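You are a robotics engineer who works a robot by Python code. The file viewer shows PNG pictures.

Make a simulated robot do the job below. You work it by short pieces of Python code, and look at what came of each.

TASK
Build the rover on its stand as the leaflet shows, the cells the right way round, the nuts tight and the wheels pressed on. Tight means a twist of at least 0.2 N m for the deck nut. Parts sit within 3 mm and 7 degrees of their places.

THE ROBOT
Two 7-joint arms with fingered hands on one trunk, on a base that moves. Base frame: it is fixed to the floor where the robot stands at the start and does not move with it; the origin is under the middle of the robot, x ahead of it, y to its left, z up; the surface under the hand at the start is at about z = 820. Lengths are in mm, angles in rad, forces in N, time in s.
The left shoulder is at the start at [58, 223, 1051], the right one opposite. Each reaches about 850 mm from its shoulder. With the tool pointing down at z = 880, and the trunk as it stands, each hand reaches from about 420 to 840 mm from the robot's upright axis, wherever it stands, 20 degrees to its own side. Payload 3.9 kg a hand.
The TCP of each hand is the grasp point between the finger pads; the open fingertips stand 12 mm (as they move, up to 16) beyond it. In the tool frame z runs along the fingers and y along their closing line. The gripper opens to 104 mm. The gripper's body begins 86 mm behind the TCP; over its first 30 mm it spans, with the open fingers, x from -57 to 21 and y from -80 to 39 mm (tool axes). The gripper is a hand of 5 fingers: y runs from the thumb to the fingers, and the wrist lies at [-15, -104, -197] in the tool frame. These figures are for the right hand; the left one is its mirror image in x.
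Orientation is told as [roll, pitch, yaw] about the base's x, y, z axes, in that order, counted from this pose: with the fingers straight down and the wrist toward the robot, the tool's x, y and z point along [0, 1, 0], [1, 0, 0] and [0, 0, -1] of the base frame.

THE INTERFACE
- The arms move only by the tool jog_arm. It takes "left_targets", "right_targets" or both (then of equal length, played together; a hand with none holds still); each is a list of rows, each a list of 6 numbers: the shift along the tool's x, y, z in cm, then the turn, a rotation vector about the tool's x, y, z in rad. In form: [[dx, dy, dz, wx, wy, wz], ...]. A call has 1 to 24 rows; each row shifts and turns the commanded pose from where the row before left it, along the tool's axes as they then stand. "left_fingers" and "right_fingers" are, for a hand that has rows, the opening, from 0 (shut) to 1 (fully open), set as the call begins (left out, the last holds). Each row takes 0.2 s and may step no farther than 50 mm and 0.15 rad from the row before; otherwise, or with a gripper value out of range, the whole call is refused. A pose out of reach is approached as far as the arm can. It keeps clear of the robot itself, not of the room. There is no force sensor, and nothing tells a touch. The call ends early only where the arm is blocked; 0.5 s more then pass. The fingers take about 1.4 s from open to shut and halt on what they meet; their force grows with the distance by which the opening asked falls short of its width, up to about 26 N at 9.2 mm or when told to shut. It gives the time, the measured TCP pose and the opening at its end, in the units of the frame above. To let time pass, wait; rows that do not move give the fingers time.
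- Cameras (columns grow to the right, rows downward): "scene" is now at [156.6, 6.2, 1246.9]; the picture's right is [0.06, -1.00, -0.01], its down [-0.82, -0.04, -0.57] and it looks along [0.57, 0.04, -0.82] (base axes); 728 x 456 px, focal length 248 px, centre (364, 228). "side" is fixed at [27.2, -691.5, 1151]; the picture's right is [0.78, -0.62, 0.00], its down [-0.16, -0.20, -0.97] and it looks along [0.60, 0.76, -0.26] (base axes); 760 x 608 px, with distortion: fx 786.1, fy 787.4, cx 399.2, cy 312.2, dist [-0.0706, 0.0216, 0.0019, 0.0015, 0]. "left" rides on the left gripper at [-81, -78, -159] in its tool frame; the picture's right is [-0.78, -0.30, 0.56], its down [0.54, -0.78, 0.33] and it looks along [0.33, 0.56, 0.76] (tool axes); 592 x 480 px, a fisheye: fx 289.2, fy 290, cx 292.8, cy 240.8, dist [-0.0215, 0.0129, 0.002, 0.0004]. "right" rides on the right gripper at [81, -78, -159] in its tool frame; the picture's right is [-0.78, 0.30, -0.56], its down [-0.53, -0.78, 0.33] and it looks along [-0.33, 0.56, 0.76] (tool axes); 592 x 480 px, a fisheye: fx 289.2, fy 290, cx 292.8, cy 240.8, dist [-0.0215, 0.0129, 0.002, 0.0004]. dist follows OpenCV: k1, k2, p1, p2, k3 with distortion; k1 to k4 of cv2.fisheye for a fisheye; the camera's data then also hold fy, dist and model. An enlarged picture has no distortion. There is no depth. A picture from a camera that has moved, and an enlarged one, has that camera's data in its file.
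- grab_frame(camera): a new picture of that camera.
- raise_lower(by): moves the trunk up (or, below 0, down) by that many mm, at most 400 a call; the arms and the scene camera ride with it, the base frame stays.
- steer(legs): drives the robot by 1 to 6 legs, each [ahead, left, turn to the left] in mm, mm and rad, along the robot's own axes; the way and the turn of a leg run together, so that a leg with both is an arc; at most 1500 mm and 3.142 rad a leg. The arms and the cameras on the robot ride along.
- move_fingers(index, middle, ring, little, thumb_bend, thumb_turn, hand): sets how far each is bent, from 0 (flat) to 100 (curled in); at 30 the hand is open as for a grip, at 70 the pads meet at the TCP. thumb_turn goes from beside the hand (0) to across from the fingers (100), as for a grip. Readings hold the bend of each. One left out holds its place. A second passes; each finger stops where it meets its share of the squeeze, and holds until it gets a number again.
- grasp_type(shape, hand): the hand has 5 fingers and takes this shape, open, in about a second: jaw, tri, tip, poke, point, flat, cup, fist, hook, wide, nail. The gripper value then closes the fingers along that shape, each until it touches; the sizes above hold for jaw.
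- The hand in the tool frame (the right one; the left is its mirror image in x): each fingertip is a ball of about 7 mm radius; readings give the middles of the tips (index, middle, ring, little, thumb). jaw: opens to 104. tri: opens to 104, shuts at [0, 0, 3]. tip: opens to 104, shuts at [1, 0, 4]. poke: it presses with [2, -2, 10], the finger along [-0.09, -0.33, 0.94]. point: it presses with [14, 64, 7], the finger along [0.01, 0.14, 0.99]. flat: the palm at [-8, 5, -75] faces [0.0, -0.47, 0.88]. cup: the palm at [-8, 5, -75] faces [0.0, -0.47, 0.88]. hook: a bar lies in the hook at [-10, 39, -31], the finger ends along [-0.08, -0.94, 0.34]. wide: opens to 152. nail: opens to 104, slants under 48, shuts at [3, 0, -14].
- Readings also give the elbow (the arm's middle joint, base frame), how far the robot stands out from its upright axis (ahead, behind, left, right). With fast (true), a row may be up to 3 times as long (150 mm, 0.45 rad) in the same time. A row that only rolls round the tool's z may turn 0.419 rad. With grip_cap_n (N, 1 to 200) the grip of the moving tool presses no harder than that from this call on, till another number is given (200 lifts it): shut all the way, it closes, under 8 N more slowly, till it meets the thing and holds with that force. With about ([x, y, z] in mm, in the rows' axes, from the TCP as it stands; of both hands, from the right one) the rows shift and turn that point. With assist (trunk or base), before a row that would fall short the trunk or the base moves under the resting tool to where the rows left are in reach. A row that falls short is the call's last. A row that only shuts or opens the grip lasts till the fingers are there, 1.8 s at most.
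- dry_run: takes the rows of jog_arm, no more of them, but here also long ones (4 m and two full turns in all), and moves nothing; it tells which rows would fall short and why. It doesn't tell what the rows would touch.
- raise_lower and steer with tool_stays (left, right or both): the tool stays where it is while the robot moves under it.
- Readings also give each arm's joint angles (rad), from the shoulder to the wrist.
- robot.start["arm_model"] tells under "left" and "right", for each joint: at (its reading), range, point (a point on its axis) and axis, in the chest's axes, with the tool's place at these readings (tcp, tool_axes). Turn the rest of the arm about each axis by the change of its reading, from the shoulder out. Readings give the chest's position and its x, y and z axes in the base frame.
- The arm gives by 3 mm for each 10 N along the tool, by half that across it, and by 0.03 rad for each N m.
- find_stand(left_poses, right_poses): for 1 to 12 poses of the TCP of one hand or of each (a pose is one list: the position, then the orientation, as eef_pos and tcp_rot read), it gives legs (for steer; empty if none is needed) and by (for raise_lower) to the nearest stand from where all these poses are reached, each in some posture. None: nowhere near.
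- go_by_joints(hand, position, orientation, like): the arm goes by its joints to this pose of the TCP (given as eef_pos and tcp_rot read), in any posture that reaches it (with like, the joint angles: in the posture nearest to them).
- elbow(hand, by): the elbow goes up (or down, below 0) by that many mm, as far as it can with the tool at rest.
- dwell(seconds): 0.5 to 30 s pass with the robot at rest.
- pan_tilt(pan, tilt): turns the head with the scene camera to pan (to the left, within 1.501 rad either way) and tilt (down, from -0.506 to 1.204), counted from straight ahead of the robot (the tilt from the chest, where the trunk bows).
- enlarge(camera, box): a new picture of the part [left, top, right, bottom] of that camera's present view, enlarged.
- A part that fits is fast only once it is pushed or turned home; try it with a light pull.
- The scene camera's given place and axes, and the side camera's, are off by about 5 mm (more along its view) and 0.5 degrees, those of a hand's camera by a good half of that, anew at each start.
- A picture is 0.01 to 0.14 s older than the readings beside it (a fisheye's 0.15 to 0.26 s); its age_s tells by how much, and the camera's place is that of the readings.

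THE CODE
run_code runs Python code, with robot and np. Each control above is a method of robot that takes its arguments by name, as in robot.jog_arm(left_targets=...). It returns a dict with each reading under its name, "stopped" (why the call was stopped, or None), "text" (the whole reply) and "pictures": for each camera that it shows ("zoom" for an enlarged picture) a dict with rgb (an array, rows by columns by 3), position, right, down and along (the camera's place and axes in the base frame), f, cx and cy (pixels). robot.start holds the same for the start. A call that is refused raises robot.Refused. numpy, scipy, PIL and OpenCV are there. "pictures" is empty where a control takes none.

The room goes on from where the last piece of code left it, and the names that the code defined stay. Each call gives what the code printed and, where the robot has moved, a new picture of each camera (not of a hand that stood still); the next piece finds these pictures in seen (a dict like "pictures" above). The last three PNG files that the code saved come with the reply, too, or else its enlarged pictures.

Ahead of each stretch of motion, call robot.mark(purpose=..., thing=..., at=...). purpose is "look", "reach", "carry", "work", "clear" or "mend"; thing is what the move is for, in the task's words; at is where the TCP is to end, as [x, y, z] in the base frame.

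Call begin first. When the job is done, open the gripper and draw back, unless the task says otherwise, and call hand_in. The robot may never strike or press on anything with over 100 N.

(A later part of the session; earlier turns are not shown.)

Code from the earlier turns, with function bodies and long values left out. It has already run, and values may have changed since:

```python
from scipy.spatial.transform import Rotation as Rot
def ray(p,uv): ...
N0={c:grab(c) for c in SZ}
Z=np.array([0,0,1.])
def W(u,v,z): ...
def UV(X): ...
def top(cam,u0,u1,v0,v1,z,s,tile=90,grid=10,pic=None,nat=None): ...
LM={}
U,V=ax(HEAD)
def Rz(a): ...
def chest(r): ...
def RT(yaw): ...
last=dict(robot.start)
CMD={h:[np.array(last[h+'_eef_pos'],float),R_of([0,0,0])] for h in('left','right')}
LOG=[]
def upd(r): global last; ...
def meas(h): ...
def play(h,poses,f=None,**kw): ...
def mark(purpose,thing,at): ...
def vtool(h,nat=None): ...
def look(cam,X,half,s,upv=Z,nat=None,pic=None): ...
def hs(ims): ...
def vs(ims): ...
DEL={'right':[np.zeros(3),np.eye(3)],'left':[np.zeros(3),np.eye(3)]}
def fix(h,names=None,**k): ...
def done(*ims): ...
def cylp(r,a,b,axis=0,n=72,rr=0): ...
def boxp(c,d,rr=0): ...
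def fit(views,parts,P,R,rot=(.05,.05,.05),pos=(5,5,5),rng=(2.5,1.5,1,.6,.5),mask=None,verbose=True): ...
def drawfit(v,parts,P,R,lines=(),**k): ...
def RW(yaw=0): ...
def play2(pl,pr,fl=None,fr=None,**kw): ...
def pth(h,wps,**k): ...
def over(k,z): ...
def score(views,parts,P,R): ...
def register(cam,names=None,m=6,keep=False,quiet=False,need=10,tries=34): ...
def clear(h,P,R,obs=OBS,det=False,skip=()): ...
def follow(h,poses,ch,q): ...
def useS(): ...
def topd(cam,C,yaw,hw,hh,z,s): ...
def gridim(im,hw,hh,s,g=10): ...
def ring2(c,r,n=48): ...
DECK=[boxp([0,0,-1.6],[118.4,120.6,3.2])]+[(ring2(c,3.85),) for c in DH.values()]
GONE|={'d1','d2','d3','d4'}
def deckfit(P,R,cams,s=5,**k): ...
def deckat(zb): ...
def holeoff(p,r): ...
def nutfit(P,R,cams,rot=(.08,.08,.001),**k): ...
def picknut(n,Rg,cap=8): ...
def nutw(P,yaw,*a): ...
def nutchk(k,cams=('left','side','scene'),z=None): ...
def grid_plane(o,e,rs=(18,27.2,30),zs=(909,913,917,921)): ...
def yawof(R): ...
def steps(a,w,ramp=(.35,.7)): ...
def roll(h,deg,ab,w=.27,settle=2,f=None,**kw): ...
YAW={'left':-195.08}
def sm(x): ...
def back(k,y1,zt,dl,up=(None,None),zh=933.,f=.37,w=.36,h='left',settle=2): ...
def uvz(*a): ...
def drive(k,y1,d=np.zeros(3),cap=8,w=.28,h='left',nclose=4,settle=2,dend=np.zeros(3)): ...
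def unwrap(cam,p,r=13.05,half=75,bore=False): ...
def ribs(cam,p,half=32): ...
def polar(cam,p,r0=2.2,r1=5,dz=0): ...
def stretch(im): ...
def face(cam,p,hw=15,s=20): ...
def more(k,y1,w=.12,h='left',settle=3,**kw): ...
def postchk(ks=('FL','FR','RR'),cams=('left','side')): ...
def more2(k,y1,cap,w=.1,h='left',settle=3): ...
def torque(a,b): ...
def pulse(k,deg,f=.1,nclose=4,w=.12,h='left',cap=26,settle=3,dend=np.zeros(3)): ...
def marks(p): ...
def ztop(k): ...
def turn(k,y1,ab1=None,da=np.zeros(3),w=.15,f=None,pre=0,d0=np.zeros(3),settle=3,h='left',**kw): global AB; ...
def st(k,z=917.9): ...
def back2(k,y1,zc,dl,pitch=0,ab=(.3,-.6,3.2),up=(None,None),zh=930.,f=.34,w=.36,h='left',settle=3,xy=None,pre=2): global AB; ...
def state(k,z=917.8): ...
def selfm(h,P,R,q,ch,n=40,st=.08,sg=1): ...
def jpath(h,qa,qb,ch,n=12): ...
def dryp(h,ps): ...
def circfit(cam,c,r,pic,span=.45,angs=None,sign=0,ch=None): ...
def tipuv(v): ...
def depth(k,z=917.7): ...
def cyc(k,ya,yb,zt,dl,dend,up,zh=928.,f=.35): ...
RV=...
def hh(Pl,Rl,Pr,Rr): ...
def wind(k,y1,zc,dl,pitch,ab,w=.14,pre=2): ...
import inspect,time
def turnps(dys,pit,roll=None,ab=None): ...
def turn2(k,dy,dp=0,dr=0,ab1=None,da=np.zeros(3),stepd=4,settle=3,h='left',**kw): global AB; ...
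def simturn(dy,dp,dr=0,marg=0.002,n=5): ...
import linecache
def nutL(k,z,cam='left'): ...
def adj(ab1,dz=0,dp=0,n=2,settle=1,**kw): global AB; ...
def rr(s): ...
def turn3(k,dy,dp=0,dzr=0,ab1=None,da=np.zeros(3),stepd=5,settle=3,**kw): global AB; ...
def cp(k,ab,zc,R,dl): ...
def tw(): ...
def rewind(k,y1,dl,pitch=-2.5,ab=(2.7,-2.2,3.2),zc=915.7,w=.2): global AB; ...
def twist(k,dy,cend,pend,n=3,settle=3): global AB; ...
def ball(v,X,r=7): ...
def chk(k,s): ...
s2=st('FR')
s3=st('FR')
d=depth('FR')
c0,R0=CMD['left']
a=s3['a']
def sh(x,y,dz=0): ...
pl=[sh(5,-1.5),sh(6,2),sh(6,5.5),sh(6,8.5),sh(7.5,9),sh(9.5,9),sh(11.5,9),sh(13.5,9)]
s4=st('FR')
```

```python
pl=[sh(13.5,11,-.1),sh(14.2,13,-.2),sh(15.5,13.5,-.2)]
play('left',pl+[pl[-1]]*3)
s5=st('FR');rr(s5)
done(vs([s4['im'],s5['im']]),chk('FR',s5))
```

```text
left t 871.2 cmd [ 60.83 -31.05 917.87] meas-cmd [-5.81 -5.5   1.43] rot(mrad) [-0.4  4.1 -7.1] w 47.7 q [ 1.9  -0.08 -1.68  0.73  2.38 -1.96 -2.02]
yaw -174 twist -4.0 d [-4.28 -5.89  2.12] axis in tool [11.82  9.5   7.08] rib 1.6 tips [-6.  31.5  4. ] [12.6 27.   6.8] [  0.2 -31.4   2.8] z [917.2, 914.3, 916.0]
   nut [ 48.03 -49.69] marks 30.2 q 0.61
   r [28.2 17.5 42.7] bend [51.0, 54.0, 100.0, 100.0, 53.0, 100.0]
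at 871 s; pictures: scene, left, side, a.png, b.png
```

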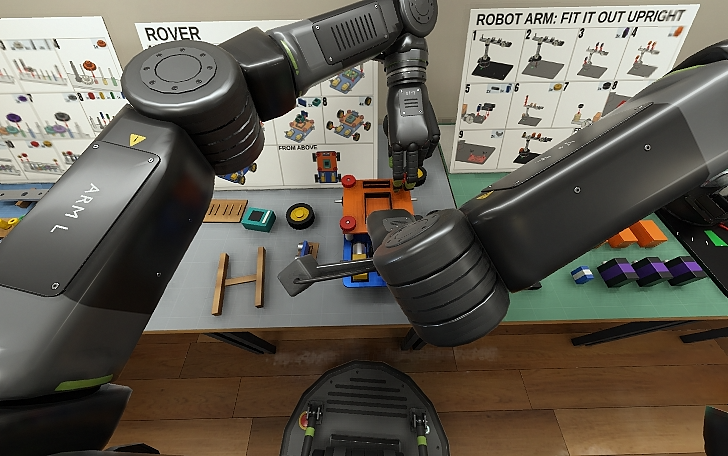

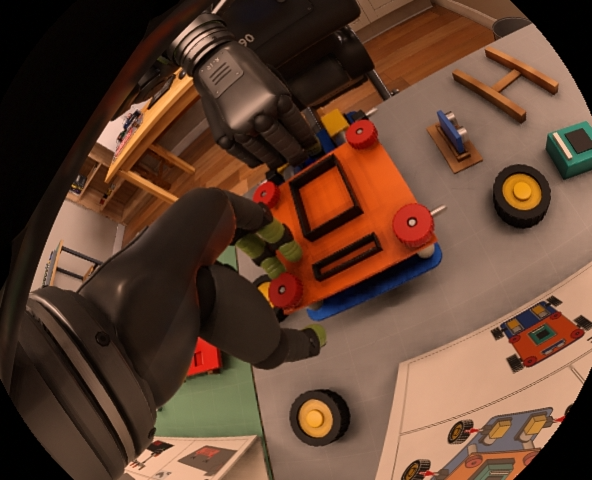

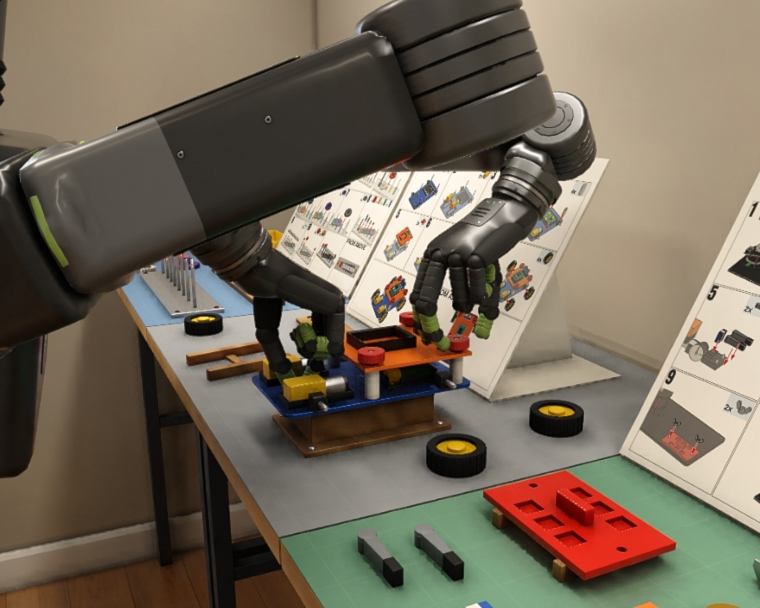

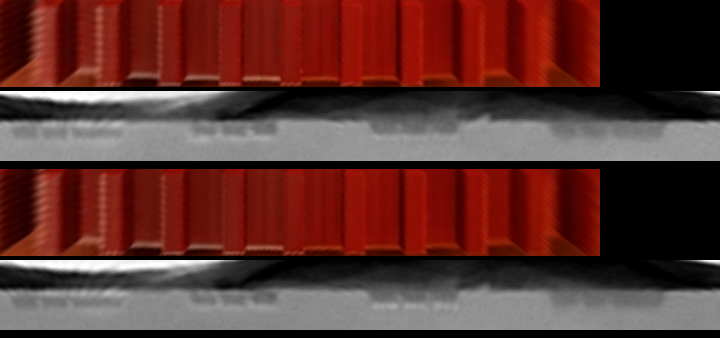

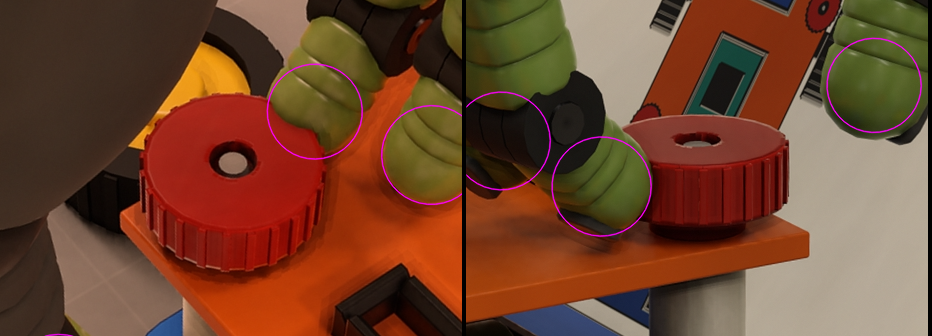

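```python
pl=[sh(17.3,14.3,-.2)]
play('left',pl*4)
s6=st('FR');rr(s6);ft=np.array(last['left_fingertips'][1]);im6=chk('FR',s6)
r=upd(robot.move_fingers(middle=44,index=44,hand='left'))
s7=st('FR');rr(s7)
F=(s6['P']-s7['P'])/.15;n=s6['P']+s6['R']@ft-s6['p'];n[2]=0;n/=np.linalg.norm(n)
Fn=F@n;Ft=np.cross(n,F)[2];print('normal %.1f N, along the rim %.1f N, twist %.3f N m'%(Fn,Ft,Ft*.0115))
done(vs([s5['im'],s6['im'],s7['im']]),im6)
```

```text
left t 872.4 cmd [ 61.44 -29.18 917.84] meas-cmd [-5.99 -4.11  1.36] rot(mrad) [-0.2  2.1 -5.1] w 47.7 q [ 1.9  -0.08 -1.68  0.73  2.37 -1.96 -2.02]
yaw -174 twist -4.0 d [-3.55 -4.22  2.2 ] axis in tool [15.28 11.24  7.15] rib 1.1 tips [-6.  31.5  4. ] [12.7 29.1  6.5] [  0.2 -31.4   2.8] z [917.2, 914.6, 916.1]
   nut [ 47.98 -49.75] marks 30.7 q 0.57
   r [29.3 18.  45.4] bend [51.0, 53.0, 100.0, 100.0, 52.0, 100.0]
yaw -174 twist -0.4 d [-0.75 -2.84  1.59] axis in tool [16.34 14.44  6.58] rib 1.2 tips [-6.  41.2  3.5] [11.  40.8  3.7] [  0.2 -31.4   2.8] z [917.3, 917.1, 915.6]
   nut [ 47.82 -49.78] marks 30.6 q 0.58
   r [34.8 26.8 48.7] bend [44.0, 44.0, 100.0, 100.0, 50.0, 100.0]
normal 18.3 N, along the rim 10.0 N, twist 0.114 N m
at 874 s; pictures: scene, left, side, a.png, b.png
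```

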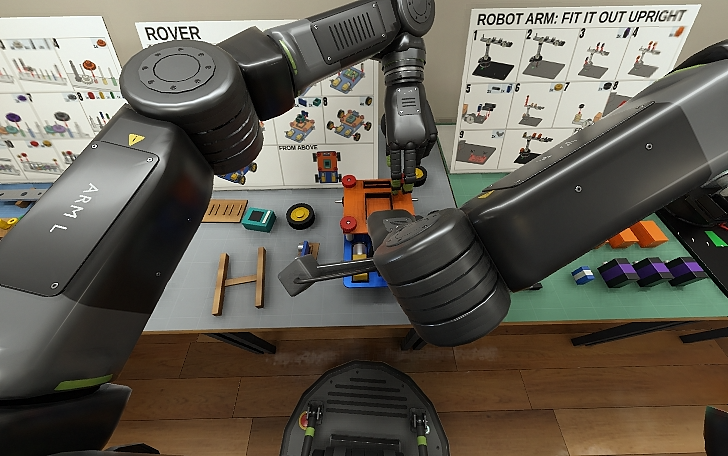

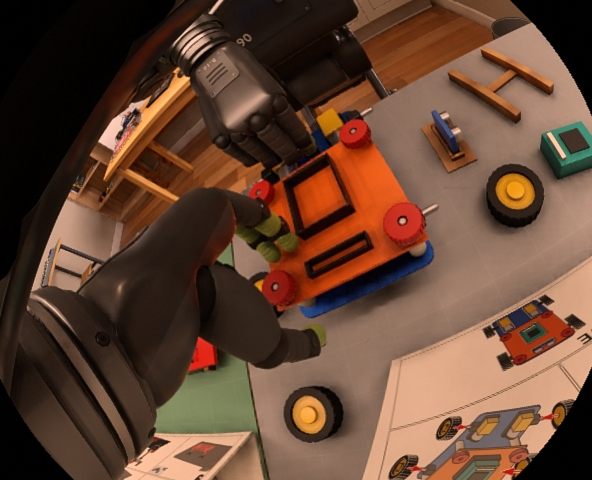

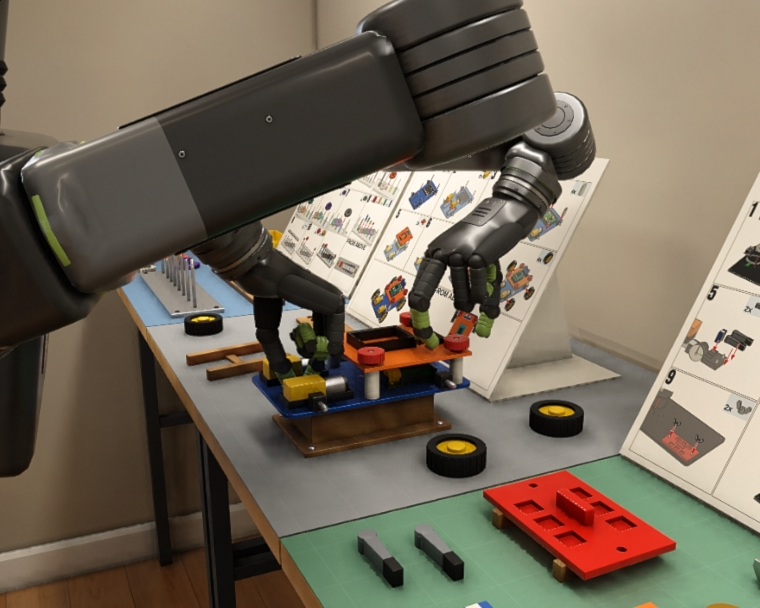

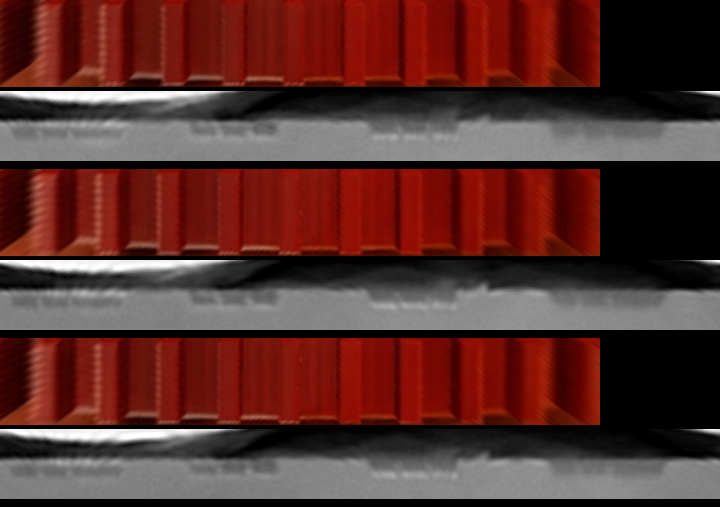

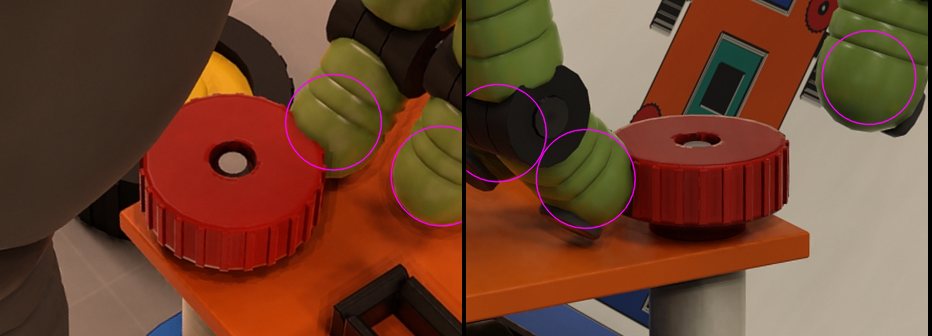

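```python
register('right',quiet=True);register('scene',quiet=True);register('side',quiet=True)
S0=W(-60,130,840)
ims=[look(c,S0,(45,38),7)['rgb'] for c in('left','right','scene')]
print([k for k in LM],GONE)
done(hs(ims[:2]),hs([ims[2],look('side',S0,(45,38),7)['rgb']]),top('left',-110,-10,85,175,835,7,nat=N0['left']))
```

```text
['L0', 'L1', 'L2', 'L3', 'L4', 'L5', 'L6', 'L7', 'L8', 'L9', 'L10', 'L11', 'L12', 'L13', 'L14', 'L15', 'L16', 'w2', 'w4', 'y1', 'y3', 'd1', 'd2', 'd3', 'd4', 'n1', 'n2', 'n3', 'n4', 's1', 's2', 's3', 'ct', 'G0_0', 'G0_1', 'G0_2', 'G0_3', 'G0_4', 'G0_5', 'G0_6', 'G0_7', 'G0_8', 'G0_9', 'G0_10', 'G0_11', 'G0_12', 'G1_0', 'G1_1', 'G1_5', 'G1_6', 'G1_7', 'G1_8', 'G1_9', 'G1_10', 'G1_11', 'G1_12', 'G2_0', 'G2_1', 'G2_5', 'G2_6', 'G2_7', 'G2_8', 'G2_9', 'G2_10', 'G2_11', 'G2_12', 'G3_0', 'G3_1', 'G3_5', 'G3_6', 'G3_7', 'G3_8', 'G3_9', 'G3_10', 'G3_11', 'G3_12', 'G4_0', 'G4_1', 'G4_5', 'G4_6', 'G4_7', 'G4_8', 'G4_9', 'G4_10', 'G4_11', 'G4_12', 'G5_0', 'G5_1', 'G5_2', 'G5_3', 'G5_4', 'G5_5', 'G5_6', 'G5_7', 'G5_8', 'G5_9', 'G5_10', 'G5_11', 'G5_12', 'G6_0', 'G6_1', 'G6_2', 'G6_12', 'G7_0', 'G7_1', 'G7_2', 'G7_12', 'G8_0', 'G8_1', 'G8_2', 'G8_12', 'G9_0', 'G9_1', 'G9_2', 'G9_12', 'G10_0', 'G10_1', 'G10_2', 'G10_12', 'w1', 'w3', 'sp_t', 'sp_b'] {'d1', 'd4', 's2', 's1', 'n2', 'sp_t', 's3', 'y1', 'n4', 'd3', 'y3', 'n3', 'n1', 'd2', 'sp_b'}
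at 874 s; pictures: a.png, b.png, c.png
```

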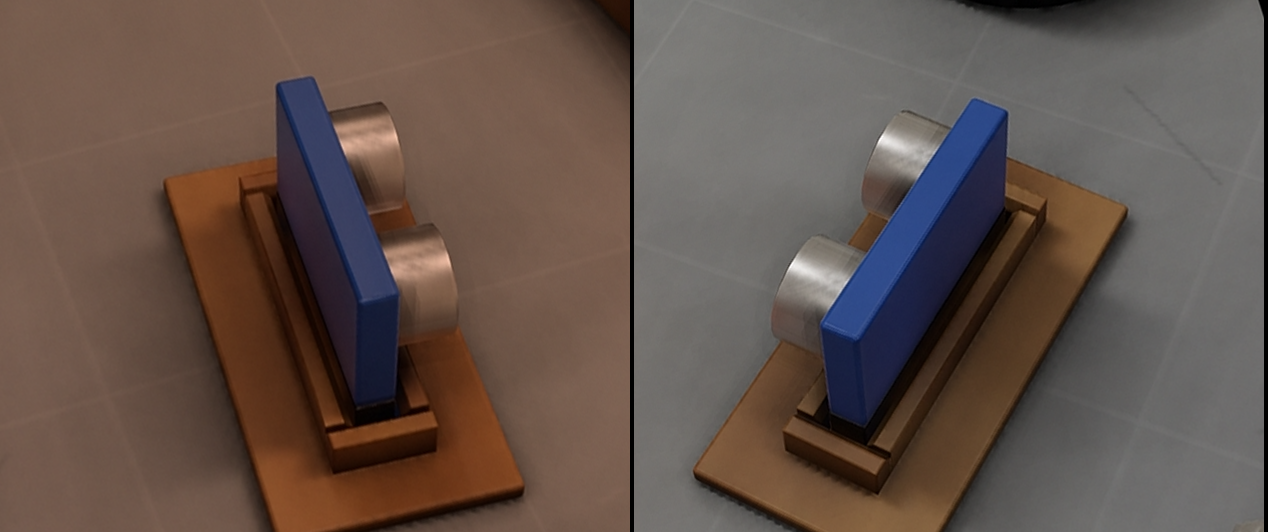

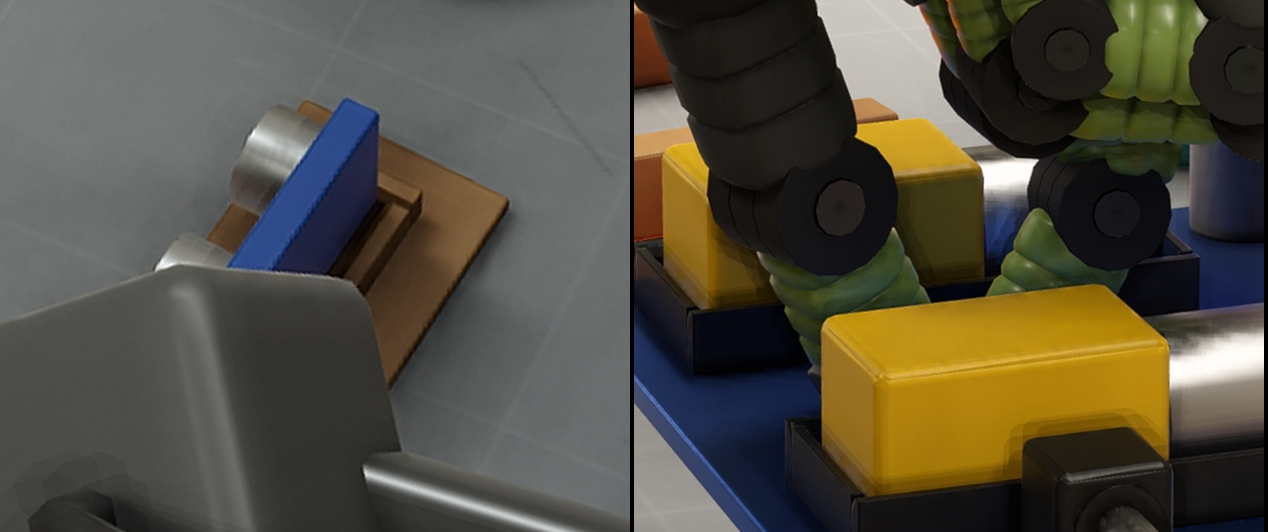

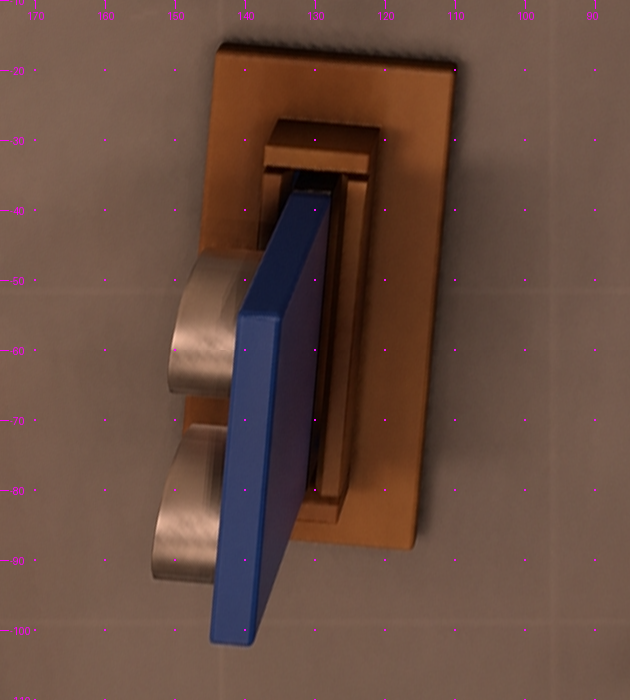

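```python
vl,vr=[look(c,S0,(45,38),7) for c in('left','right')]
def tri2(va,pa,vb,pb):
    A=np.zeros((3,3));b=np.zeros(3);rs=[]
    for v,p in((va,pa),(vb,pb)):
        d=np.ravel(ray(v,p));d/=np.linalg.norm(d);M=np.eye(3)-np.outer(d,d);A+=M;b+=M@v['position'];rs.append((M,v['position']))
    X=np.linalg.solve(A,b);return X,np.linalg.norm(rs[0][0]@(X-rs[0][1]))
for a_,b_ in(((397,290),(340,99)),((358,298),(373,110)),((313,77),(189,322)),((279,84),(223,336))):
    X,e=tri2(vl,a_,vr,b_);print(UV(X),round(e,2))
print(DECK)
done()
```

```text
[-40.71 134.38 853.84] 0.13
[-41.02 129.06 854.11] 0.01
[-83.19 138.16 853.65] 0.12
[-83.49 133.08 853.72] 0.05
[array([[-59.2, -60.3,  -3.7],
       [-59.2, -60.3,   0. ],
       [-59.2,  60.3,  -3.7],
       [-59.2,  60.3,   0. ],
       [ 59.2, -60.3,  -3.7],
       [ 59.2, -60.3,   0. ],
       [ 59.2,  60.3,  -3.7],
       [ 59.2,  60.3,   0. ]]), (array([[51.03, 50.24,  0.  ],
       [51.  , 50.74,  0.  ],
       [50.9 , 51.24,  0.  ],
       [50.74, 51.71,  0.  ],
       [50.51, 52.16,  0.  ],
       [50.23, 52.58,  0.  ],
       [49.9 , 52.96,  0.  ],
       [49.52, 53.29,  0.  ],
       [49.1 , 53.57,  0.  ],
       [48.65, 53.8 ,  0.  ],
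       [48.18, 53.96,  0.  ],
       [47.68, 54.06,  0.  ],
       [47.18, 54.09,  0.  ],
       [46.68, 54.06,  0.  ],
       [46.18, 53.96,  0.  ],
       [45.71, 53.8 ,  0.  ],
       [45.26, 53.57,  0.  ],
       [44.84, 53.29,  0.  ],
       [44.46, 52.96,  0.  ],
       [44.13, 52.58,  0.  ],
       [43.85, 52.17,  0.  ],
       [43.62, 51.71,  0.  ],
       [43.46, 51.24,  0.  ],
       [43.36, 50.74,  0.  ],
       [43.33, 50.24,  0.  ],
       [43.36, 49.74,  0.  ],
       [43.46, 49.24,  0.  ],
       [43.62, 48.77,  0.  ],
       [43.85, 48.32,  0.  ],
       [44.13, 47.9 ,  0.  ],
       [44.46, 47.52,  0.  ],
       [44.84, 47.19,  0.  ],
       [45.25, 46.91,  0.  ],
       [45.71, 46.68,  0.  ],
       [46.18, 46.52,  0.  ],
       [46.68, 46.42,  0.  ],
       [47.18, 46.39,  0.  ],
       [47.68, 46.42,  0.  ],
       [48.18, 46.52,  0.  ],
       [48.65, 46.68,  0.  ],
       [49.1 , 46.91,  0.  ],
       [49.52, 47.19,  0.  ],
       [49.9 , 47.52,  0.  ],
       [50.23, 47.9 ,  0.  ],
       [50.51, 48.31,  0.  ],
       [50.74, 48.77,  0.  ],
       [50.9 , 49.24,  0.  ],
       [51.  , 49.74,  0.  ]]),), (array([[ 51.03, -50.24,   0.  ],
       [ 51.  , -49.74,   0.  ],
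       [ 50.9 , -49.24,   0.  ],
       [ 50.74, -48.77,   0.  ],
       [ 50.51, -48.32,   0.  ],
       [ 50.23, -47.9 ,   0.  ],
       [ 49.9 , -47.52,   0.  ],
       [ 49.52, -47.19,   0.  ],
       [ 49.1 , -46.91,   0.  ],
       [ 48.65, -46.68,   0.  ],
       [ 48.18, -46.52,   0.  ],
       [ 47.68, -46.42,   0.  ],
       [ 47.18, -46.39,   0.  ],
       [ 46.68, -46.42,   0.  ],
       [ 46.18, -46.52,   0.  ],
       [ 45.71, -46.68,   0.  ],
       [ 45.26, -46.91,   0.  ],
       [ 44.84, -47.19,   0.  ],
       [ 44.46, -47.52,   0.  ],
       [ 44.13, -47.9 ,   0.  ],
       [ 43.85, -48.31,   0.  ],
       [ 43.62, -48.77,   0.  ],
       [ 43.46, -49.24,   0.  ],
       [ 43.36, -49.74,   0.  ],
       [ 43.33, -50.24,   0.  ],
       [ 43.36, -50.74,   0.  ],
       [ 43.46, -51.24,   0.  ],
       [ 43.62, -51.71,   0.  ],
       [ 43.85, -52.16,   0.  ],
       [ 44.13, -52.58,   0.  ],
       [ 44.46, -52.96,   0.  ],
       [ 44.84, -53.29,   0.  ],
       [ 45.25, -53.57,   0.  ],
       [ 45.71, -53.8 ,   0.  ],
       [ 46.18, -53.96,   0.  ],
       [ 46.68, -54.06,   0.  ],
       [ 47.18, -54.09,   0.  ],
       [ 47.68, -54.06,   0.  ],
       [ 48.18, -53.96,   0.  ],
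       [ 48.65, -53.8 ,   0.  ],
       [ 49.1 , -53.57,   0.  ],
       [ 49.52, -53.29,   0.  ],
       [ 49.9 , -52.96,   0.  ],
       [ 50.23, -52.58,   0.  ],
       [ 50.51, -52.17,   0.  ],
       [ 50.74, -51.71,   0.  ],
       [ 50.9 , -51.24,   0.  ],
       [ 51.  , -50.74,   0.  ]]),), (array([[-43.33,  50.24,   0.  ],
       [-43.36,  50.74,   0.  ],
       [-43.46,  51.24,   0.  ],
       [-43.62,  51.71,   0.  ],
       [-43.85,  52.16,   0.  ],
       [-44.13,  52.58,   0.  ],
       [-44.46,  52.96,   0.  ],
       [-44.84,  53.29,   0.  ],
       [-45.26,  53.57,   0.  ],
       [-45.71,  53.8 ,   0.  ],
       [-46.18,  53.96,   0.  ],
       [-46.68,  54.06,   0.  ],
       [-47.18,  54.09,   0.  ],
       [-47.68,  54.06,   0.  ],
       [-48.18,  53.96,   0.  ],
       [-48.65,  53.8 ,   0.  ],
       [-49.1 ,  53.57,   0.  ],
       [-49.52,  53.29,   0.  ],
       [-49.9 ,  52.96,   0.  ],
       [-50.23,  52.58,   0.  ],
       [-50.51,  52.17,   0.  ],
       [-50.74,  51.71,   0.  ],
       [-50.9 ,  51.24,   0.  ],
       [-51.  ,  50.74,   0.  ],
       [-51.03,  50.24,   0.  ],
       [-51.  ,  49.74,   0.  ],
       [-50.9 ,  49.24,   0.  ],
       [-50.74,  48.77,   0.  ],
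       [-50.51,  48.32,   0.  ],
       [-50.23,  47.9 ,   0.  ],
       [-49.9 ,  47.52,   0.  ],
       [-49.52,  47.19,   0.  ],
       [-49.11,  46.91,   0.  ],
       [-48.65,  46.68,   0.  ],
       [-48.18,  46.52,   0.  ],
       [-47.68,  46.42,   0.  ],
       [-47.18,  46.39,   0.  ],
       [-46.68,  46.42,   0.  ],
       [-46.18,  46.52,   0.  ],
       [-45.71,  46.68,   0.  ],
       [-45.26,  46.91,   0.  ],
       [-44.84,  47.19,   0.  ],
       [-44.46,  47.52,   0.  ],
       [-44.13,  47.9 ,   0.  ],
       [-43.85,  48.31,   0.  ],
       [-43.62,  48.77,   0.  ],
       [-43.46,  49.24,   0.  ],
       [-43.36,  49.74,   0.  ]]),), (array([[-43.33, -50.24,   0.  ],
       [-43.36, -49.74,   0.  ],
       [-43.46, -49.24,   0.  ],
       [-43.62, -48.77,   0.  ],
       [-43.85, -48.32,   0.  ],
       [-44.13, -47.9 ,   0.  ],
       [-44.46, -47.52,   0.  ],
       [-44.84, -47.19,   0.  ],
       [-45.26, -46.91,   0.  ],
       [-45.71, -46.68,   0.  ],
       [-46.18, -46.52,   0.  ],
       [-46.68, -46.42,   0.  ],
       [-47.18, -46.39,   0.  ],
       [-47.68, -46.42,   0.  ],
       [-48.18, -46.52,   0.  ],
       [-48.65, -46.68,   0.  ],
       [-49.1 , -46.91,   0.  ],
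       [-49.52, -47.19,   0.  ],
       [-49.9 , -47.52,   0.  ],
       [-50.23, -47.9 ,   0.  ],
       [-50.51, -48.31,   0.  ],
       [-50.74, -48.77,   0.  ],
       [-50.9 , -49.24,   0.  ],
       [-51.  , -49.74,   0.  ],
       [-51.03, -50.24,   0.  ],
       [-51.  , -50.74,   0.  ],
       [-50.9 , -51.24,   0.  ],
       [-50.74, -51.71,   0.  ],
       [-50.51, -52.16,   0.  ],
       [-50.23, -52.58,   0.  ],
       [-49.9 , -52.96,   0.  ],
       [-49.52, -53.29,   0.  ],
       [-49.11, -53.57,   0.  ],
       [-48.65, -53.8 ,   0.  ],
       [-48.18, -53.96,   0.  ],
       [-47.68, -54.06,   0.  ],
       [-47.18, -54.09,   0.  ],
       [-46.68, -54.06,   0.  ],
       [-46.18, -53.96,   0.  ],
       [-45.71, -53.8 ,   0.  ],
       [-45.26, -53.57,   0.  ],
       [-44.84, -53.29,   0.  ],
       [-44.46, -52.96,   0.  ],
       [-44.13, -52.58,   0.  ],
       [-43.85, -52.17,   0.  ],
       [-43.62, -51.71,   0.  ],
       [-43.46, -51.24,   0.  ],
       [-43.36, -50.74,   0.  ]]),)]
at 874 s; pictures: a.png
```

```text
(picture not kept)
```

```python
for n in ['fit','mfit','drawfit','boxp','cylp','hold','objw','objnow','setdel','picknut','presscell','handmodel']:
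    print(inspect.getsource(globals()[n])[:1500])
done()
```

```text
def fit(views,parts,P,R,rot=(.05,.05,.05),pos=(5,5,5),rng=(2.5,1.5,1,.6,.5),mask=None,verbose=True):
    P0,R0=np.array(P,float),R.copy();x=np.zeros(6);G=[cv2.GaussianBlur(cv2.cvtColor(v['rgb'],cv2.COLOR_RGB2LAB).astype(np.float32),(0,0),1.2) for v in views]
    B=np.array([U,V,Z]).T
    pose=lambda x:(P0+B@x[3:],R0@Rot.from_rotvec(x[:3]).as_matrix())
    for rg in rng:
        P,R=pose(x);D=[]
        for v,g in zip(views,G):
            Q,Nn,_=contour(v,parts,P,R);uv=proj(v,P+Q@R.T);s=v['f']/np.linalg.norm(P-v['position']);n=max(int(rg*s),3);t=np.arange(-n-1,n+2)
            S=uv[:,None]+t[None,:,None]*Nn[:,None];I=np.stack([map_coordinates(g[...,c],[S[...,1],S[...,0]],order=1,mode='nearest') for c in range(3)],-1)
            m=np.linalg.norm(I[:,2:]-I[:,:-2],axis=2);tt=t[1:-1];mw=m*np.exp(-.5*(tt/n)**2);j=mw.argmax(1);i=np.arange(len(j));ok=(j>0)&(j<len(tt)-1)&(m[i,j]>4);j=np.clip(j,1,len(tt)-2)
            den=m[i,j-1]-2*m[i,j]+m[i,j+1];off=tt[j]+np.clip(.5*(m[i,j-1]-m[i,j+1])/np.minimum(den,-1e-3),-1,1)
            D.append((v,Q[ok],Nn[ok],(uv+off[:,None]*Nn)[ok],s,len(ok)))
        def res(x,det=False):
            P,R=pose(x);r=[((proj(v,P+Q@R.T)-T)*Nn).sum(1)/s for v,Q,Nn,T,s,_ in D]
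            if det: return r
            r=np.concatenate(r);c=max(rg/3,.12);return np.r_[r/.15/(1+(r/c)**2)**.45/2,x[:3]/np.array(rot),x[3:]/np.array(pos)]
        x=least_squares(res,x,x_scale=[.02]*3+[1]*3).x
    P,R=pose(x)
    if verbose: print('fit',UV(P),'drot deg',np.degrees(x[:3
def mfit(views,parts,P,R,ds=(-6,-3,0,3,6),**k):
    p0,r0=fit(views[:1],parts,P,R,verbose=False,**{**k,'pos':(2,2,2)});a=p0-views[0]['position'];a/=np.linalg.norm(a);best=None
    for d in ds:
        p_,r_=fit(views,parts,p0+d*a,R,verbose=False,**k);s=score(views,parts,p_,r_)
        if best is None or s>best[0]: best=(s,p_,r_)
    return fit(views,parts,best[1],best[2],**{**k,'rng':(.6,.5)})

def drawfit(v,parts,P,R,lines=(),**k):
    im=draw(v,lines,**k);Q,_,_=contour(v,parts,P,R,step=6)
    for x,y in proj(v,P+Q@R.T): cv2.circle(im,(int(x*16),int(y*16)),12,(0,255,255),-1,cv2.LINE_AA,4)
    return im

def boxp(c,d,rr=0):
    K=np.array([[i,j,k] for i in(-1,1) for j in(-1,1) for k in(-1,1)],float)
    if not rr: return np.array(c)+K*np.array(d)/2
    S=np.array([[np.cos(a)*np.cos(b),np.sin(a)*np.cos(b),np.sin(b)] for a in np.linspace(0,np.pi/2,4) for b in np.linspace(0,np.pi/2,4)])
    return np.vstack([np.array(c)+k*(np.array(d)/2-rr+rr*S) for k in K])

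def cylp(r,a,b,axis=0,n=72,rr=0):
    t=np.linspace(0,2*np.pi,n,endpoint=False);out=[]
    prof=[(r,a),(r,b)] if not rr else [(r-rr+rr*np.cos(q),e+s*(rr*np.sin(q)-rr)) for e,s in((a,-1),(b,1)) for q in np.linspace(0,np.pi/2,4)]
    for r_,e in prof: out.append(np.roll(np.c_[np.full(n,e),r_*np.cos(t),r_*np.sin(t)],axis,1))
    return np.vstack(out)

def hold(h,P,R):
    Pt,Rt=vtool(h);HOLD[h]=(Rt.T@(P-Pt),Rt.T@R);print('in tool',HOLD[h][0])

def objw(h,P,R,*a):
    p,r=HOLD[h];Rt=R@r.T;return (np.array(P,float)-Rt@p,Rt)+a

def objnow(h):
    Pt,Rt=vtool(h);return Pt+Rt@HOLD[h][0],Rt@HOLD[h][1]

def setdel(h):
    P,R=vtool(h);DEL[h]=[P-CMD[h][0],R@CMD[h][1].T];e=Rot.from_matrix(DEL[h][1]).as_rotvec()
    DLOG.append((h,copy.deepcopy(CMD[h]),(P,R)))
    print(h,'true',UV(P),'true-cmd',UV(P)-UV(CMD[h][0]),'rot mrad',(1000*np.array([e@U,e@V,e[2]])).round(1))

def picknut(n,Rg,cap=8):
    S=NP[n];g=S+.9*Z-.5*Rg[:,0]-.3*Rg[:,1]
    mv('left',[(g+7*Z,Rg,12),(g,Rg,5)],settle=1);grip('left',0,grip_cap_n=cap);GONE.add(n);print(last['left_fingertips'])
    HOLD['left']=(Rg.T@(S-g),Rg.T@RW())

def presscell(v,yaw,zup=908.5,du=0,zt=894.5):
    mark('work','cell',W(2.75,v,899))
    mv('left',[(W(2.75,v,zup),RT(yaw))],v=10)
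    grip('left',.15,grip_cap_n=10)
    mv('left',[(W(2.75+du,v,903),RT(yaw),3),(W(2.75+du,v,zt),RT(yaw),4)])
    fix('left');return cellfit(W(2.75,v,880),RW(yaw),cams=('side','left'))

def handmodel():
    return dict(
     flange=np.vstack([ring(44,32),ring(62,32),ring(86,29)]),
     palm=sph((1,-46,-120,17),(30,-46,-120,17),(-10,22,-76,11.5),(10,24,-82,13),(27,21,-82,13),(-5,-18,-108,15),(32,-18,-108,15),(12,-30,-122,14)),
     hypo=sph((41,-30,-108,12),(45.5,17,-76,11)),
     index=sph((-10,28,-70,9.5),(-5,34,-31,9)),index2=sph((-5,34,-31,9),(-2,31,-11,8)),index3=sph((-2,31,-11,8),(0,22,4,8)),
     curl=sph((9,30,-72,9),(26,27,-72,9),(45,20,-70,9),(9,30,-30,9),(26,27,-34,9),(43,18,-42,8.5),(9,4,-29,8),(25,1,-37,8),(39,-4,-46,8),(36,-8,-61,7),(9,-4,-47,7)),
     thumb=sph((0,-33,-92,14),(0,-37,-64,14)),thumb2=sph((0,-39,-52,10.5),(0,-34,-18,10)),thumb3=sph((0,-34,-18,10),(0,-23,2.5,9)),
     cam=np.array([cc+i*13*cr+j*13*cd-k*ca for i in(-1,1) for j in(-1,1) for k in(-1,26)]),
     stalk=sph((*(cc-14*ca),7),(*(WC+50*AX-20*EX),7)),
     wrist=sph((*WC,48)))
at 874 s; pictures: a.png
```

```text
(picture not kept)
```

```python
Sc=W(-62.1,133.67,853.83);yawS=np.degrees(np.arctan2(-3.9,42.5))+90
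RS=RW(yawS);print(yawS)
def onplane(v,px,X0,n):
    d=np.ravel(ray(v,px));return v['position']+d*((X0-v['position'])@n)/(d@n)
# lower end of the blue plate, on its end faces
for v,px,sg in((vl,(376,402),-1),(vr,(213,420),1),(vl,(376,417),-1)):
    X=onplane(v,px,Sc+RS[:,1]*21.35*sg,RS[:,1]);print(RS.T@(X-Sc))
def sens(th=5.3,w=42.7,h=22,er=7.6,el=9,ey=11,ez=-10):
    return [boxp((0,0,-h/2),(th,w,h),.5)]+[cylp(er,th/2,th/2+el,0)+[0,s*ey,ez] for s in(-1,1)]
vl2,vr2=[look(c,Sc-12*Z,(34,28),10) for c in('left','right')]
best=None
from scipy.optimize import minimize
def sc_(x): return -score([vl2,vr2],sens(er=x[0],el=x[1],ey=x[2],ez=x[3])[1:],Sc,RS)
res=[]
for er in(7,7.5,8):
  for el in(8,9,10):
    for ey in(10,11,12):
      for ez in(-9,-10,-11,-12): res.append((sc_([er,el,ey,ez]),er,el,ey,ez))
res.sort();print(res[:3]);x=minimize(sc_,res[0][1:],method='Nelder-Mead',options=dict(xatol=.02,fatol=1e-3,initial_simplex=np.array(res[0][1:])+np.vstack([np.zeros(4),.3*np.eye(4)]))).x;print(x)
SENS=sens(er=x[0],el=x[1],ey=x[2],ez=x[3])
done(hs([drawfit(v,SENS,Sc,RS) for v in(vl2,vr2)]),hs([look(c,W(42.5,0,908),(36,26),9)['rgb'] for c in('left','side')]))
```

```text
84.75695355661662
[  0.34 -21.35 -23.2 ]
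[  0.21  21.35 -24.31]
[  0.41 -21.35 -26.68]
[(np.float32(-14.870889), 7.5, 9, 12, -9), (np.float32(-14.112944), 7, 10, 12, -11), (np.float32(-13.935659), 7.5, 10, 12, -12)]
[  8.02   9.3   12.54 -10.1 ]
at 874 s; pictures: a.png, b.png
```

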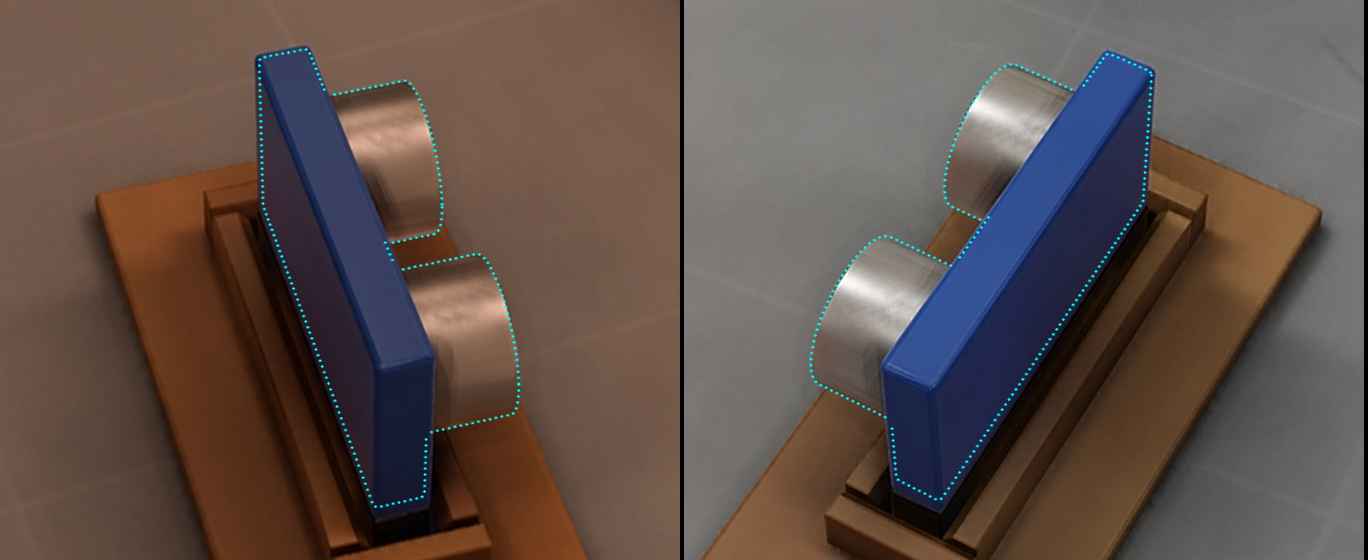

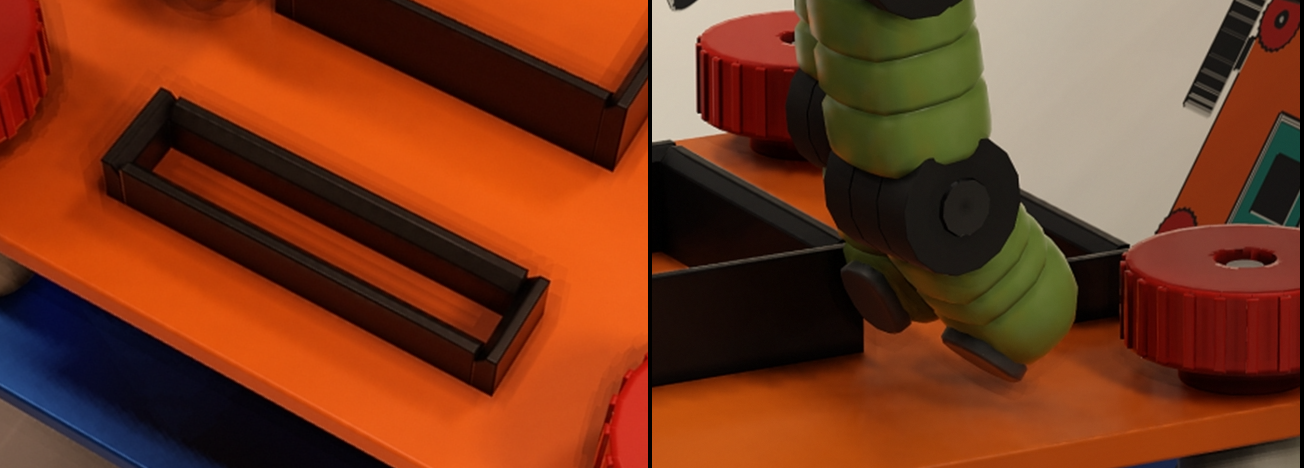

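```python
SENS=sens(th=5.6,w=43.2,h=24,er=8.0,el=9.2,ey=12.5,ez=-10.1)
Sc,RS=fit([vl2,vr2],SENS,Sc,RS,rot=(.02,.02,.02),pos=(1,1,1))
yawS=np.degrees(np.arctan2(RS[:,0]@V,RS[:,0]@U));print(yawS,np.degrees([RS[:,2]@U,RS[:,2]@V]))
RgS=RT(yawS-180);gS=Sc-RgS@np.array([-9,4.65,-6.2]);print(UV(gS))
DEL['left']=[uvz(.3,-1.5,.3),np.eye(3)]
c0,R0=CMD['left']
ps=pth('left',[(c0+uvz(0,0,32),Rz(.12)@R0,14),(W(20,105,955),RT(-135)),(gS+55*Z,RgS),(gS+24*Z,RgS,16)],w=.14)
print(len(ps),dryp('left',ps))
for (p,R),f in zip(ps,follow('left',ps,chest(last),np.array(last['left_joint angles']))): print(UV(p).round(0),round(yawof(R)),hh(p,R,*meas('right')),clear('left',p,R,skip=('table',)),clear('left',p,R,obs=RV),round(f[1],2),f[2][5].round(2))
print(hh(gS,RgS,*meas('right')),clear('left',gS,RgS,obs=RV))
done()
```

```text
fit [-62.13 133.54 853.81] drot deg [-0.14 -0.66  0.3 ] inl [0.78, 0.77]
85.05564009060764 [-0.19 -0.65]
[-52.76 137.39 847.61]
15 every row is in reach
[ 61. -29. 922.] -173 (np.float64(85.8), 'index', 'curl') 49.1 -1.4 0.05 -1.96
[ 61. -28. 935.] -170 (np.float64(86.9), 'index', 'curl') 54.4 6.6 0.05 -1.96
[ 59. -21. 946.] -167 (np.float64(85.7), 'index2', 'palm') 61.6 19.4 0.06 -1.94
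[ 52.   3. 951.] -160 (np.float64(78.7), 'index2', 'curl') 72.9 25.9 0.16 -1.84
[ 42.  35. 952.] -152 (np.float64(73.8), 'index2', 'index') 87.5 22.3 0.26 -1.75
[ 32.  68. 953.] -144 (np.float64(74.0), 'index2', 'index') 104.3 28.5 0.34 -1.67
[ 21.  96. 952.] -136 (np.float64(80.4), 'index2', 'index') 120.2 38.1 0.41 -1.6
[  8. 112. 946.] -128 (np.float64(81.1), 'index2', 'index') 130.2 40.9 0.5 -1.51
[ -6. 118. 936.] -121 (np.float64(75.7), 'index2', 'index') 139.8 33.4 0.6 -1.41
[-21. 125. 926.] -113 (np.float64(72.7), 'index2', 'index') 149.5 30.4 0.61 -1.31
[-35. 131. 915.] -105 (np.float64(72.8), 'index', 'index') 155.0 31.3 0.49 -1.22
[-47. 136. 904.] -97 (np.float64(75.2), 'index', 'index') 157.1 33.6 0.38 -1.14
[-53. 139. 891.] -95 (np.float64(77.9), 'index', 'index') 154.4 33.5 0.34 -1.1
[-53. 139. 876.] -95 (np.float64(79.3), 'index', 'index') 147.5 33.5 0.33 -1.08
[-53. 139. 871.] -95 (np.float64(79.7), 'index', 'index') 144.9 33.5 0.33 -1.08
(np.float64(81.5), 'index', 'index') 34.8
at 874 s; pictures: scene, side, a.png
```

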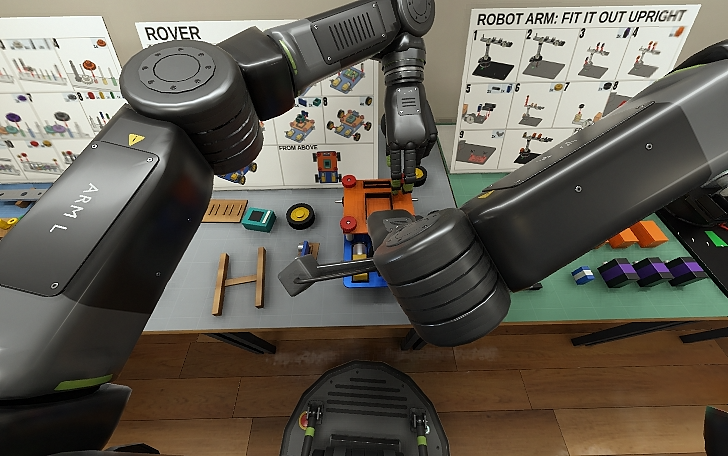

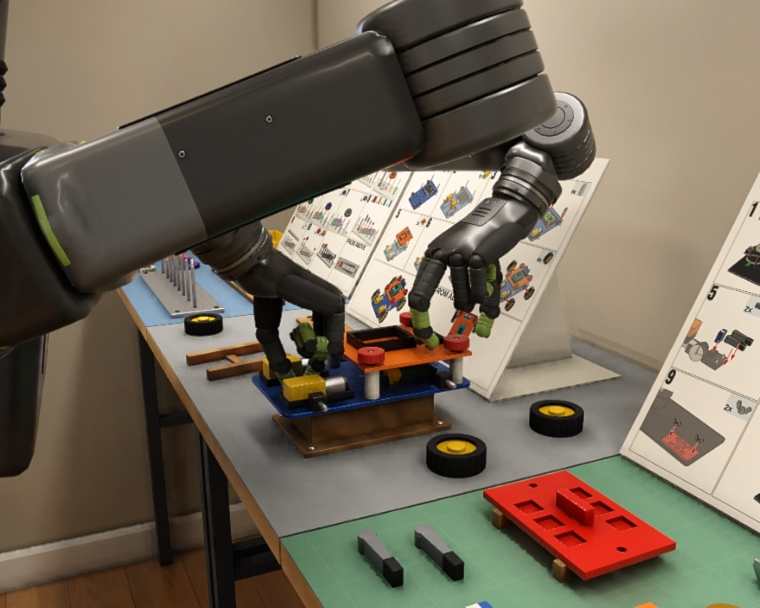

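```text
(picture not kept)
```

```python
mark('clear','deck nut, front right',ps[2][0])
pr=[(CMD['right'][0]+d*Z,CMD['right'][1]) for d in(3,6)]
play2(ps[:3],pr)
mark('reach','sensor',gS)
play('left',ps[3:]+[ps[-1]]*2,.32,grip_cap_n=10);YAW['left']=yawS-180
fix('left')
vw=[look(c,Sc-12*Z,(40,34),8) for c in('left','right')]
p_,r_=fit(vw[:1],SENS,Sc,RS,rot=(.002,.002,.01),pos=(2,2,.2))
Pt,Rt=vtool('left');print(Rt.T@(p_-Pt),last['left_fingertips'])
done(hs([drawfit(v,SENS,p_,r_) for v in vw]))
```

```text
left t 874.7 cmd [ 59.01 -20.84 945.82] meas-cmd [-3.75 -2.06 -0.02] rot(mrad) [ 4.1 -0.  -4.1] w 57.6 q [ 1.94  0.   -1.64  0.82  2.41 -1.92 -1.88]
right t 874.7 cmd [-104.     0.   875.6] meas-cmd [-0.2   2.18  6.7 ] rot(mrad) [ 5.7 -9.6 -1.6] w 6.2 q [ 2.13  0.3  -1.72  2.47  1.19 -1.54  2.05]
left t 878.6 cmd [-53.06 138.89 871.31] meas-cmd [-0.36 -1.07 -0.11] rot(mrad) [ 4.1  0.6 -4.7] w 34.6 q [ 2.07  1.03 -1.91  2.19  2.04 -0.88 -0.61]
left reg n 8 med 0.04 bad [] e [-1.13  0.3   0.22]
left true [-52.51 137.76 871.83] true-cmd [ 0.56 -1.13  0.52] rot mrad [ 4.  -0.1 -4.9]
fit [-62.2  133.64 853.79] drot deg [-0.    0.06  0.12] inl [0.73]
[-9.28  5.06 18.03] [[-9.2, 23.7, 3.9], [9.5, 23.7, 3.3], [24.9, -7.8, -54.9], [36.3, -8.6, -60.6], [0.4, -25.7, 2.1]]
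at 879 s; pictures: scene, left, side, a.png
```

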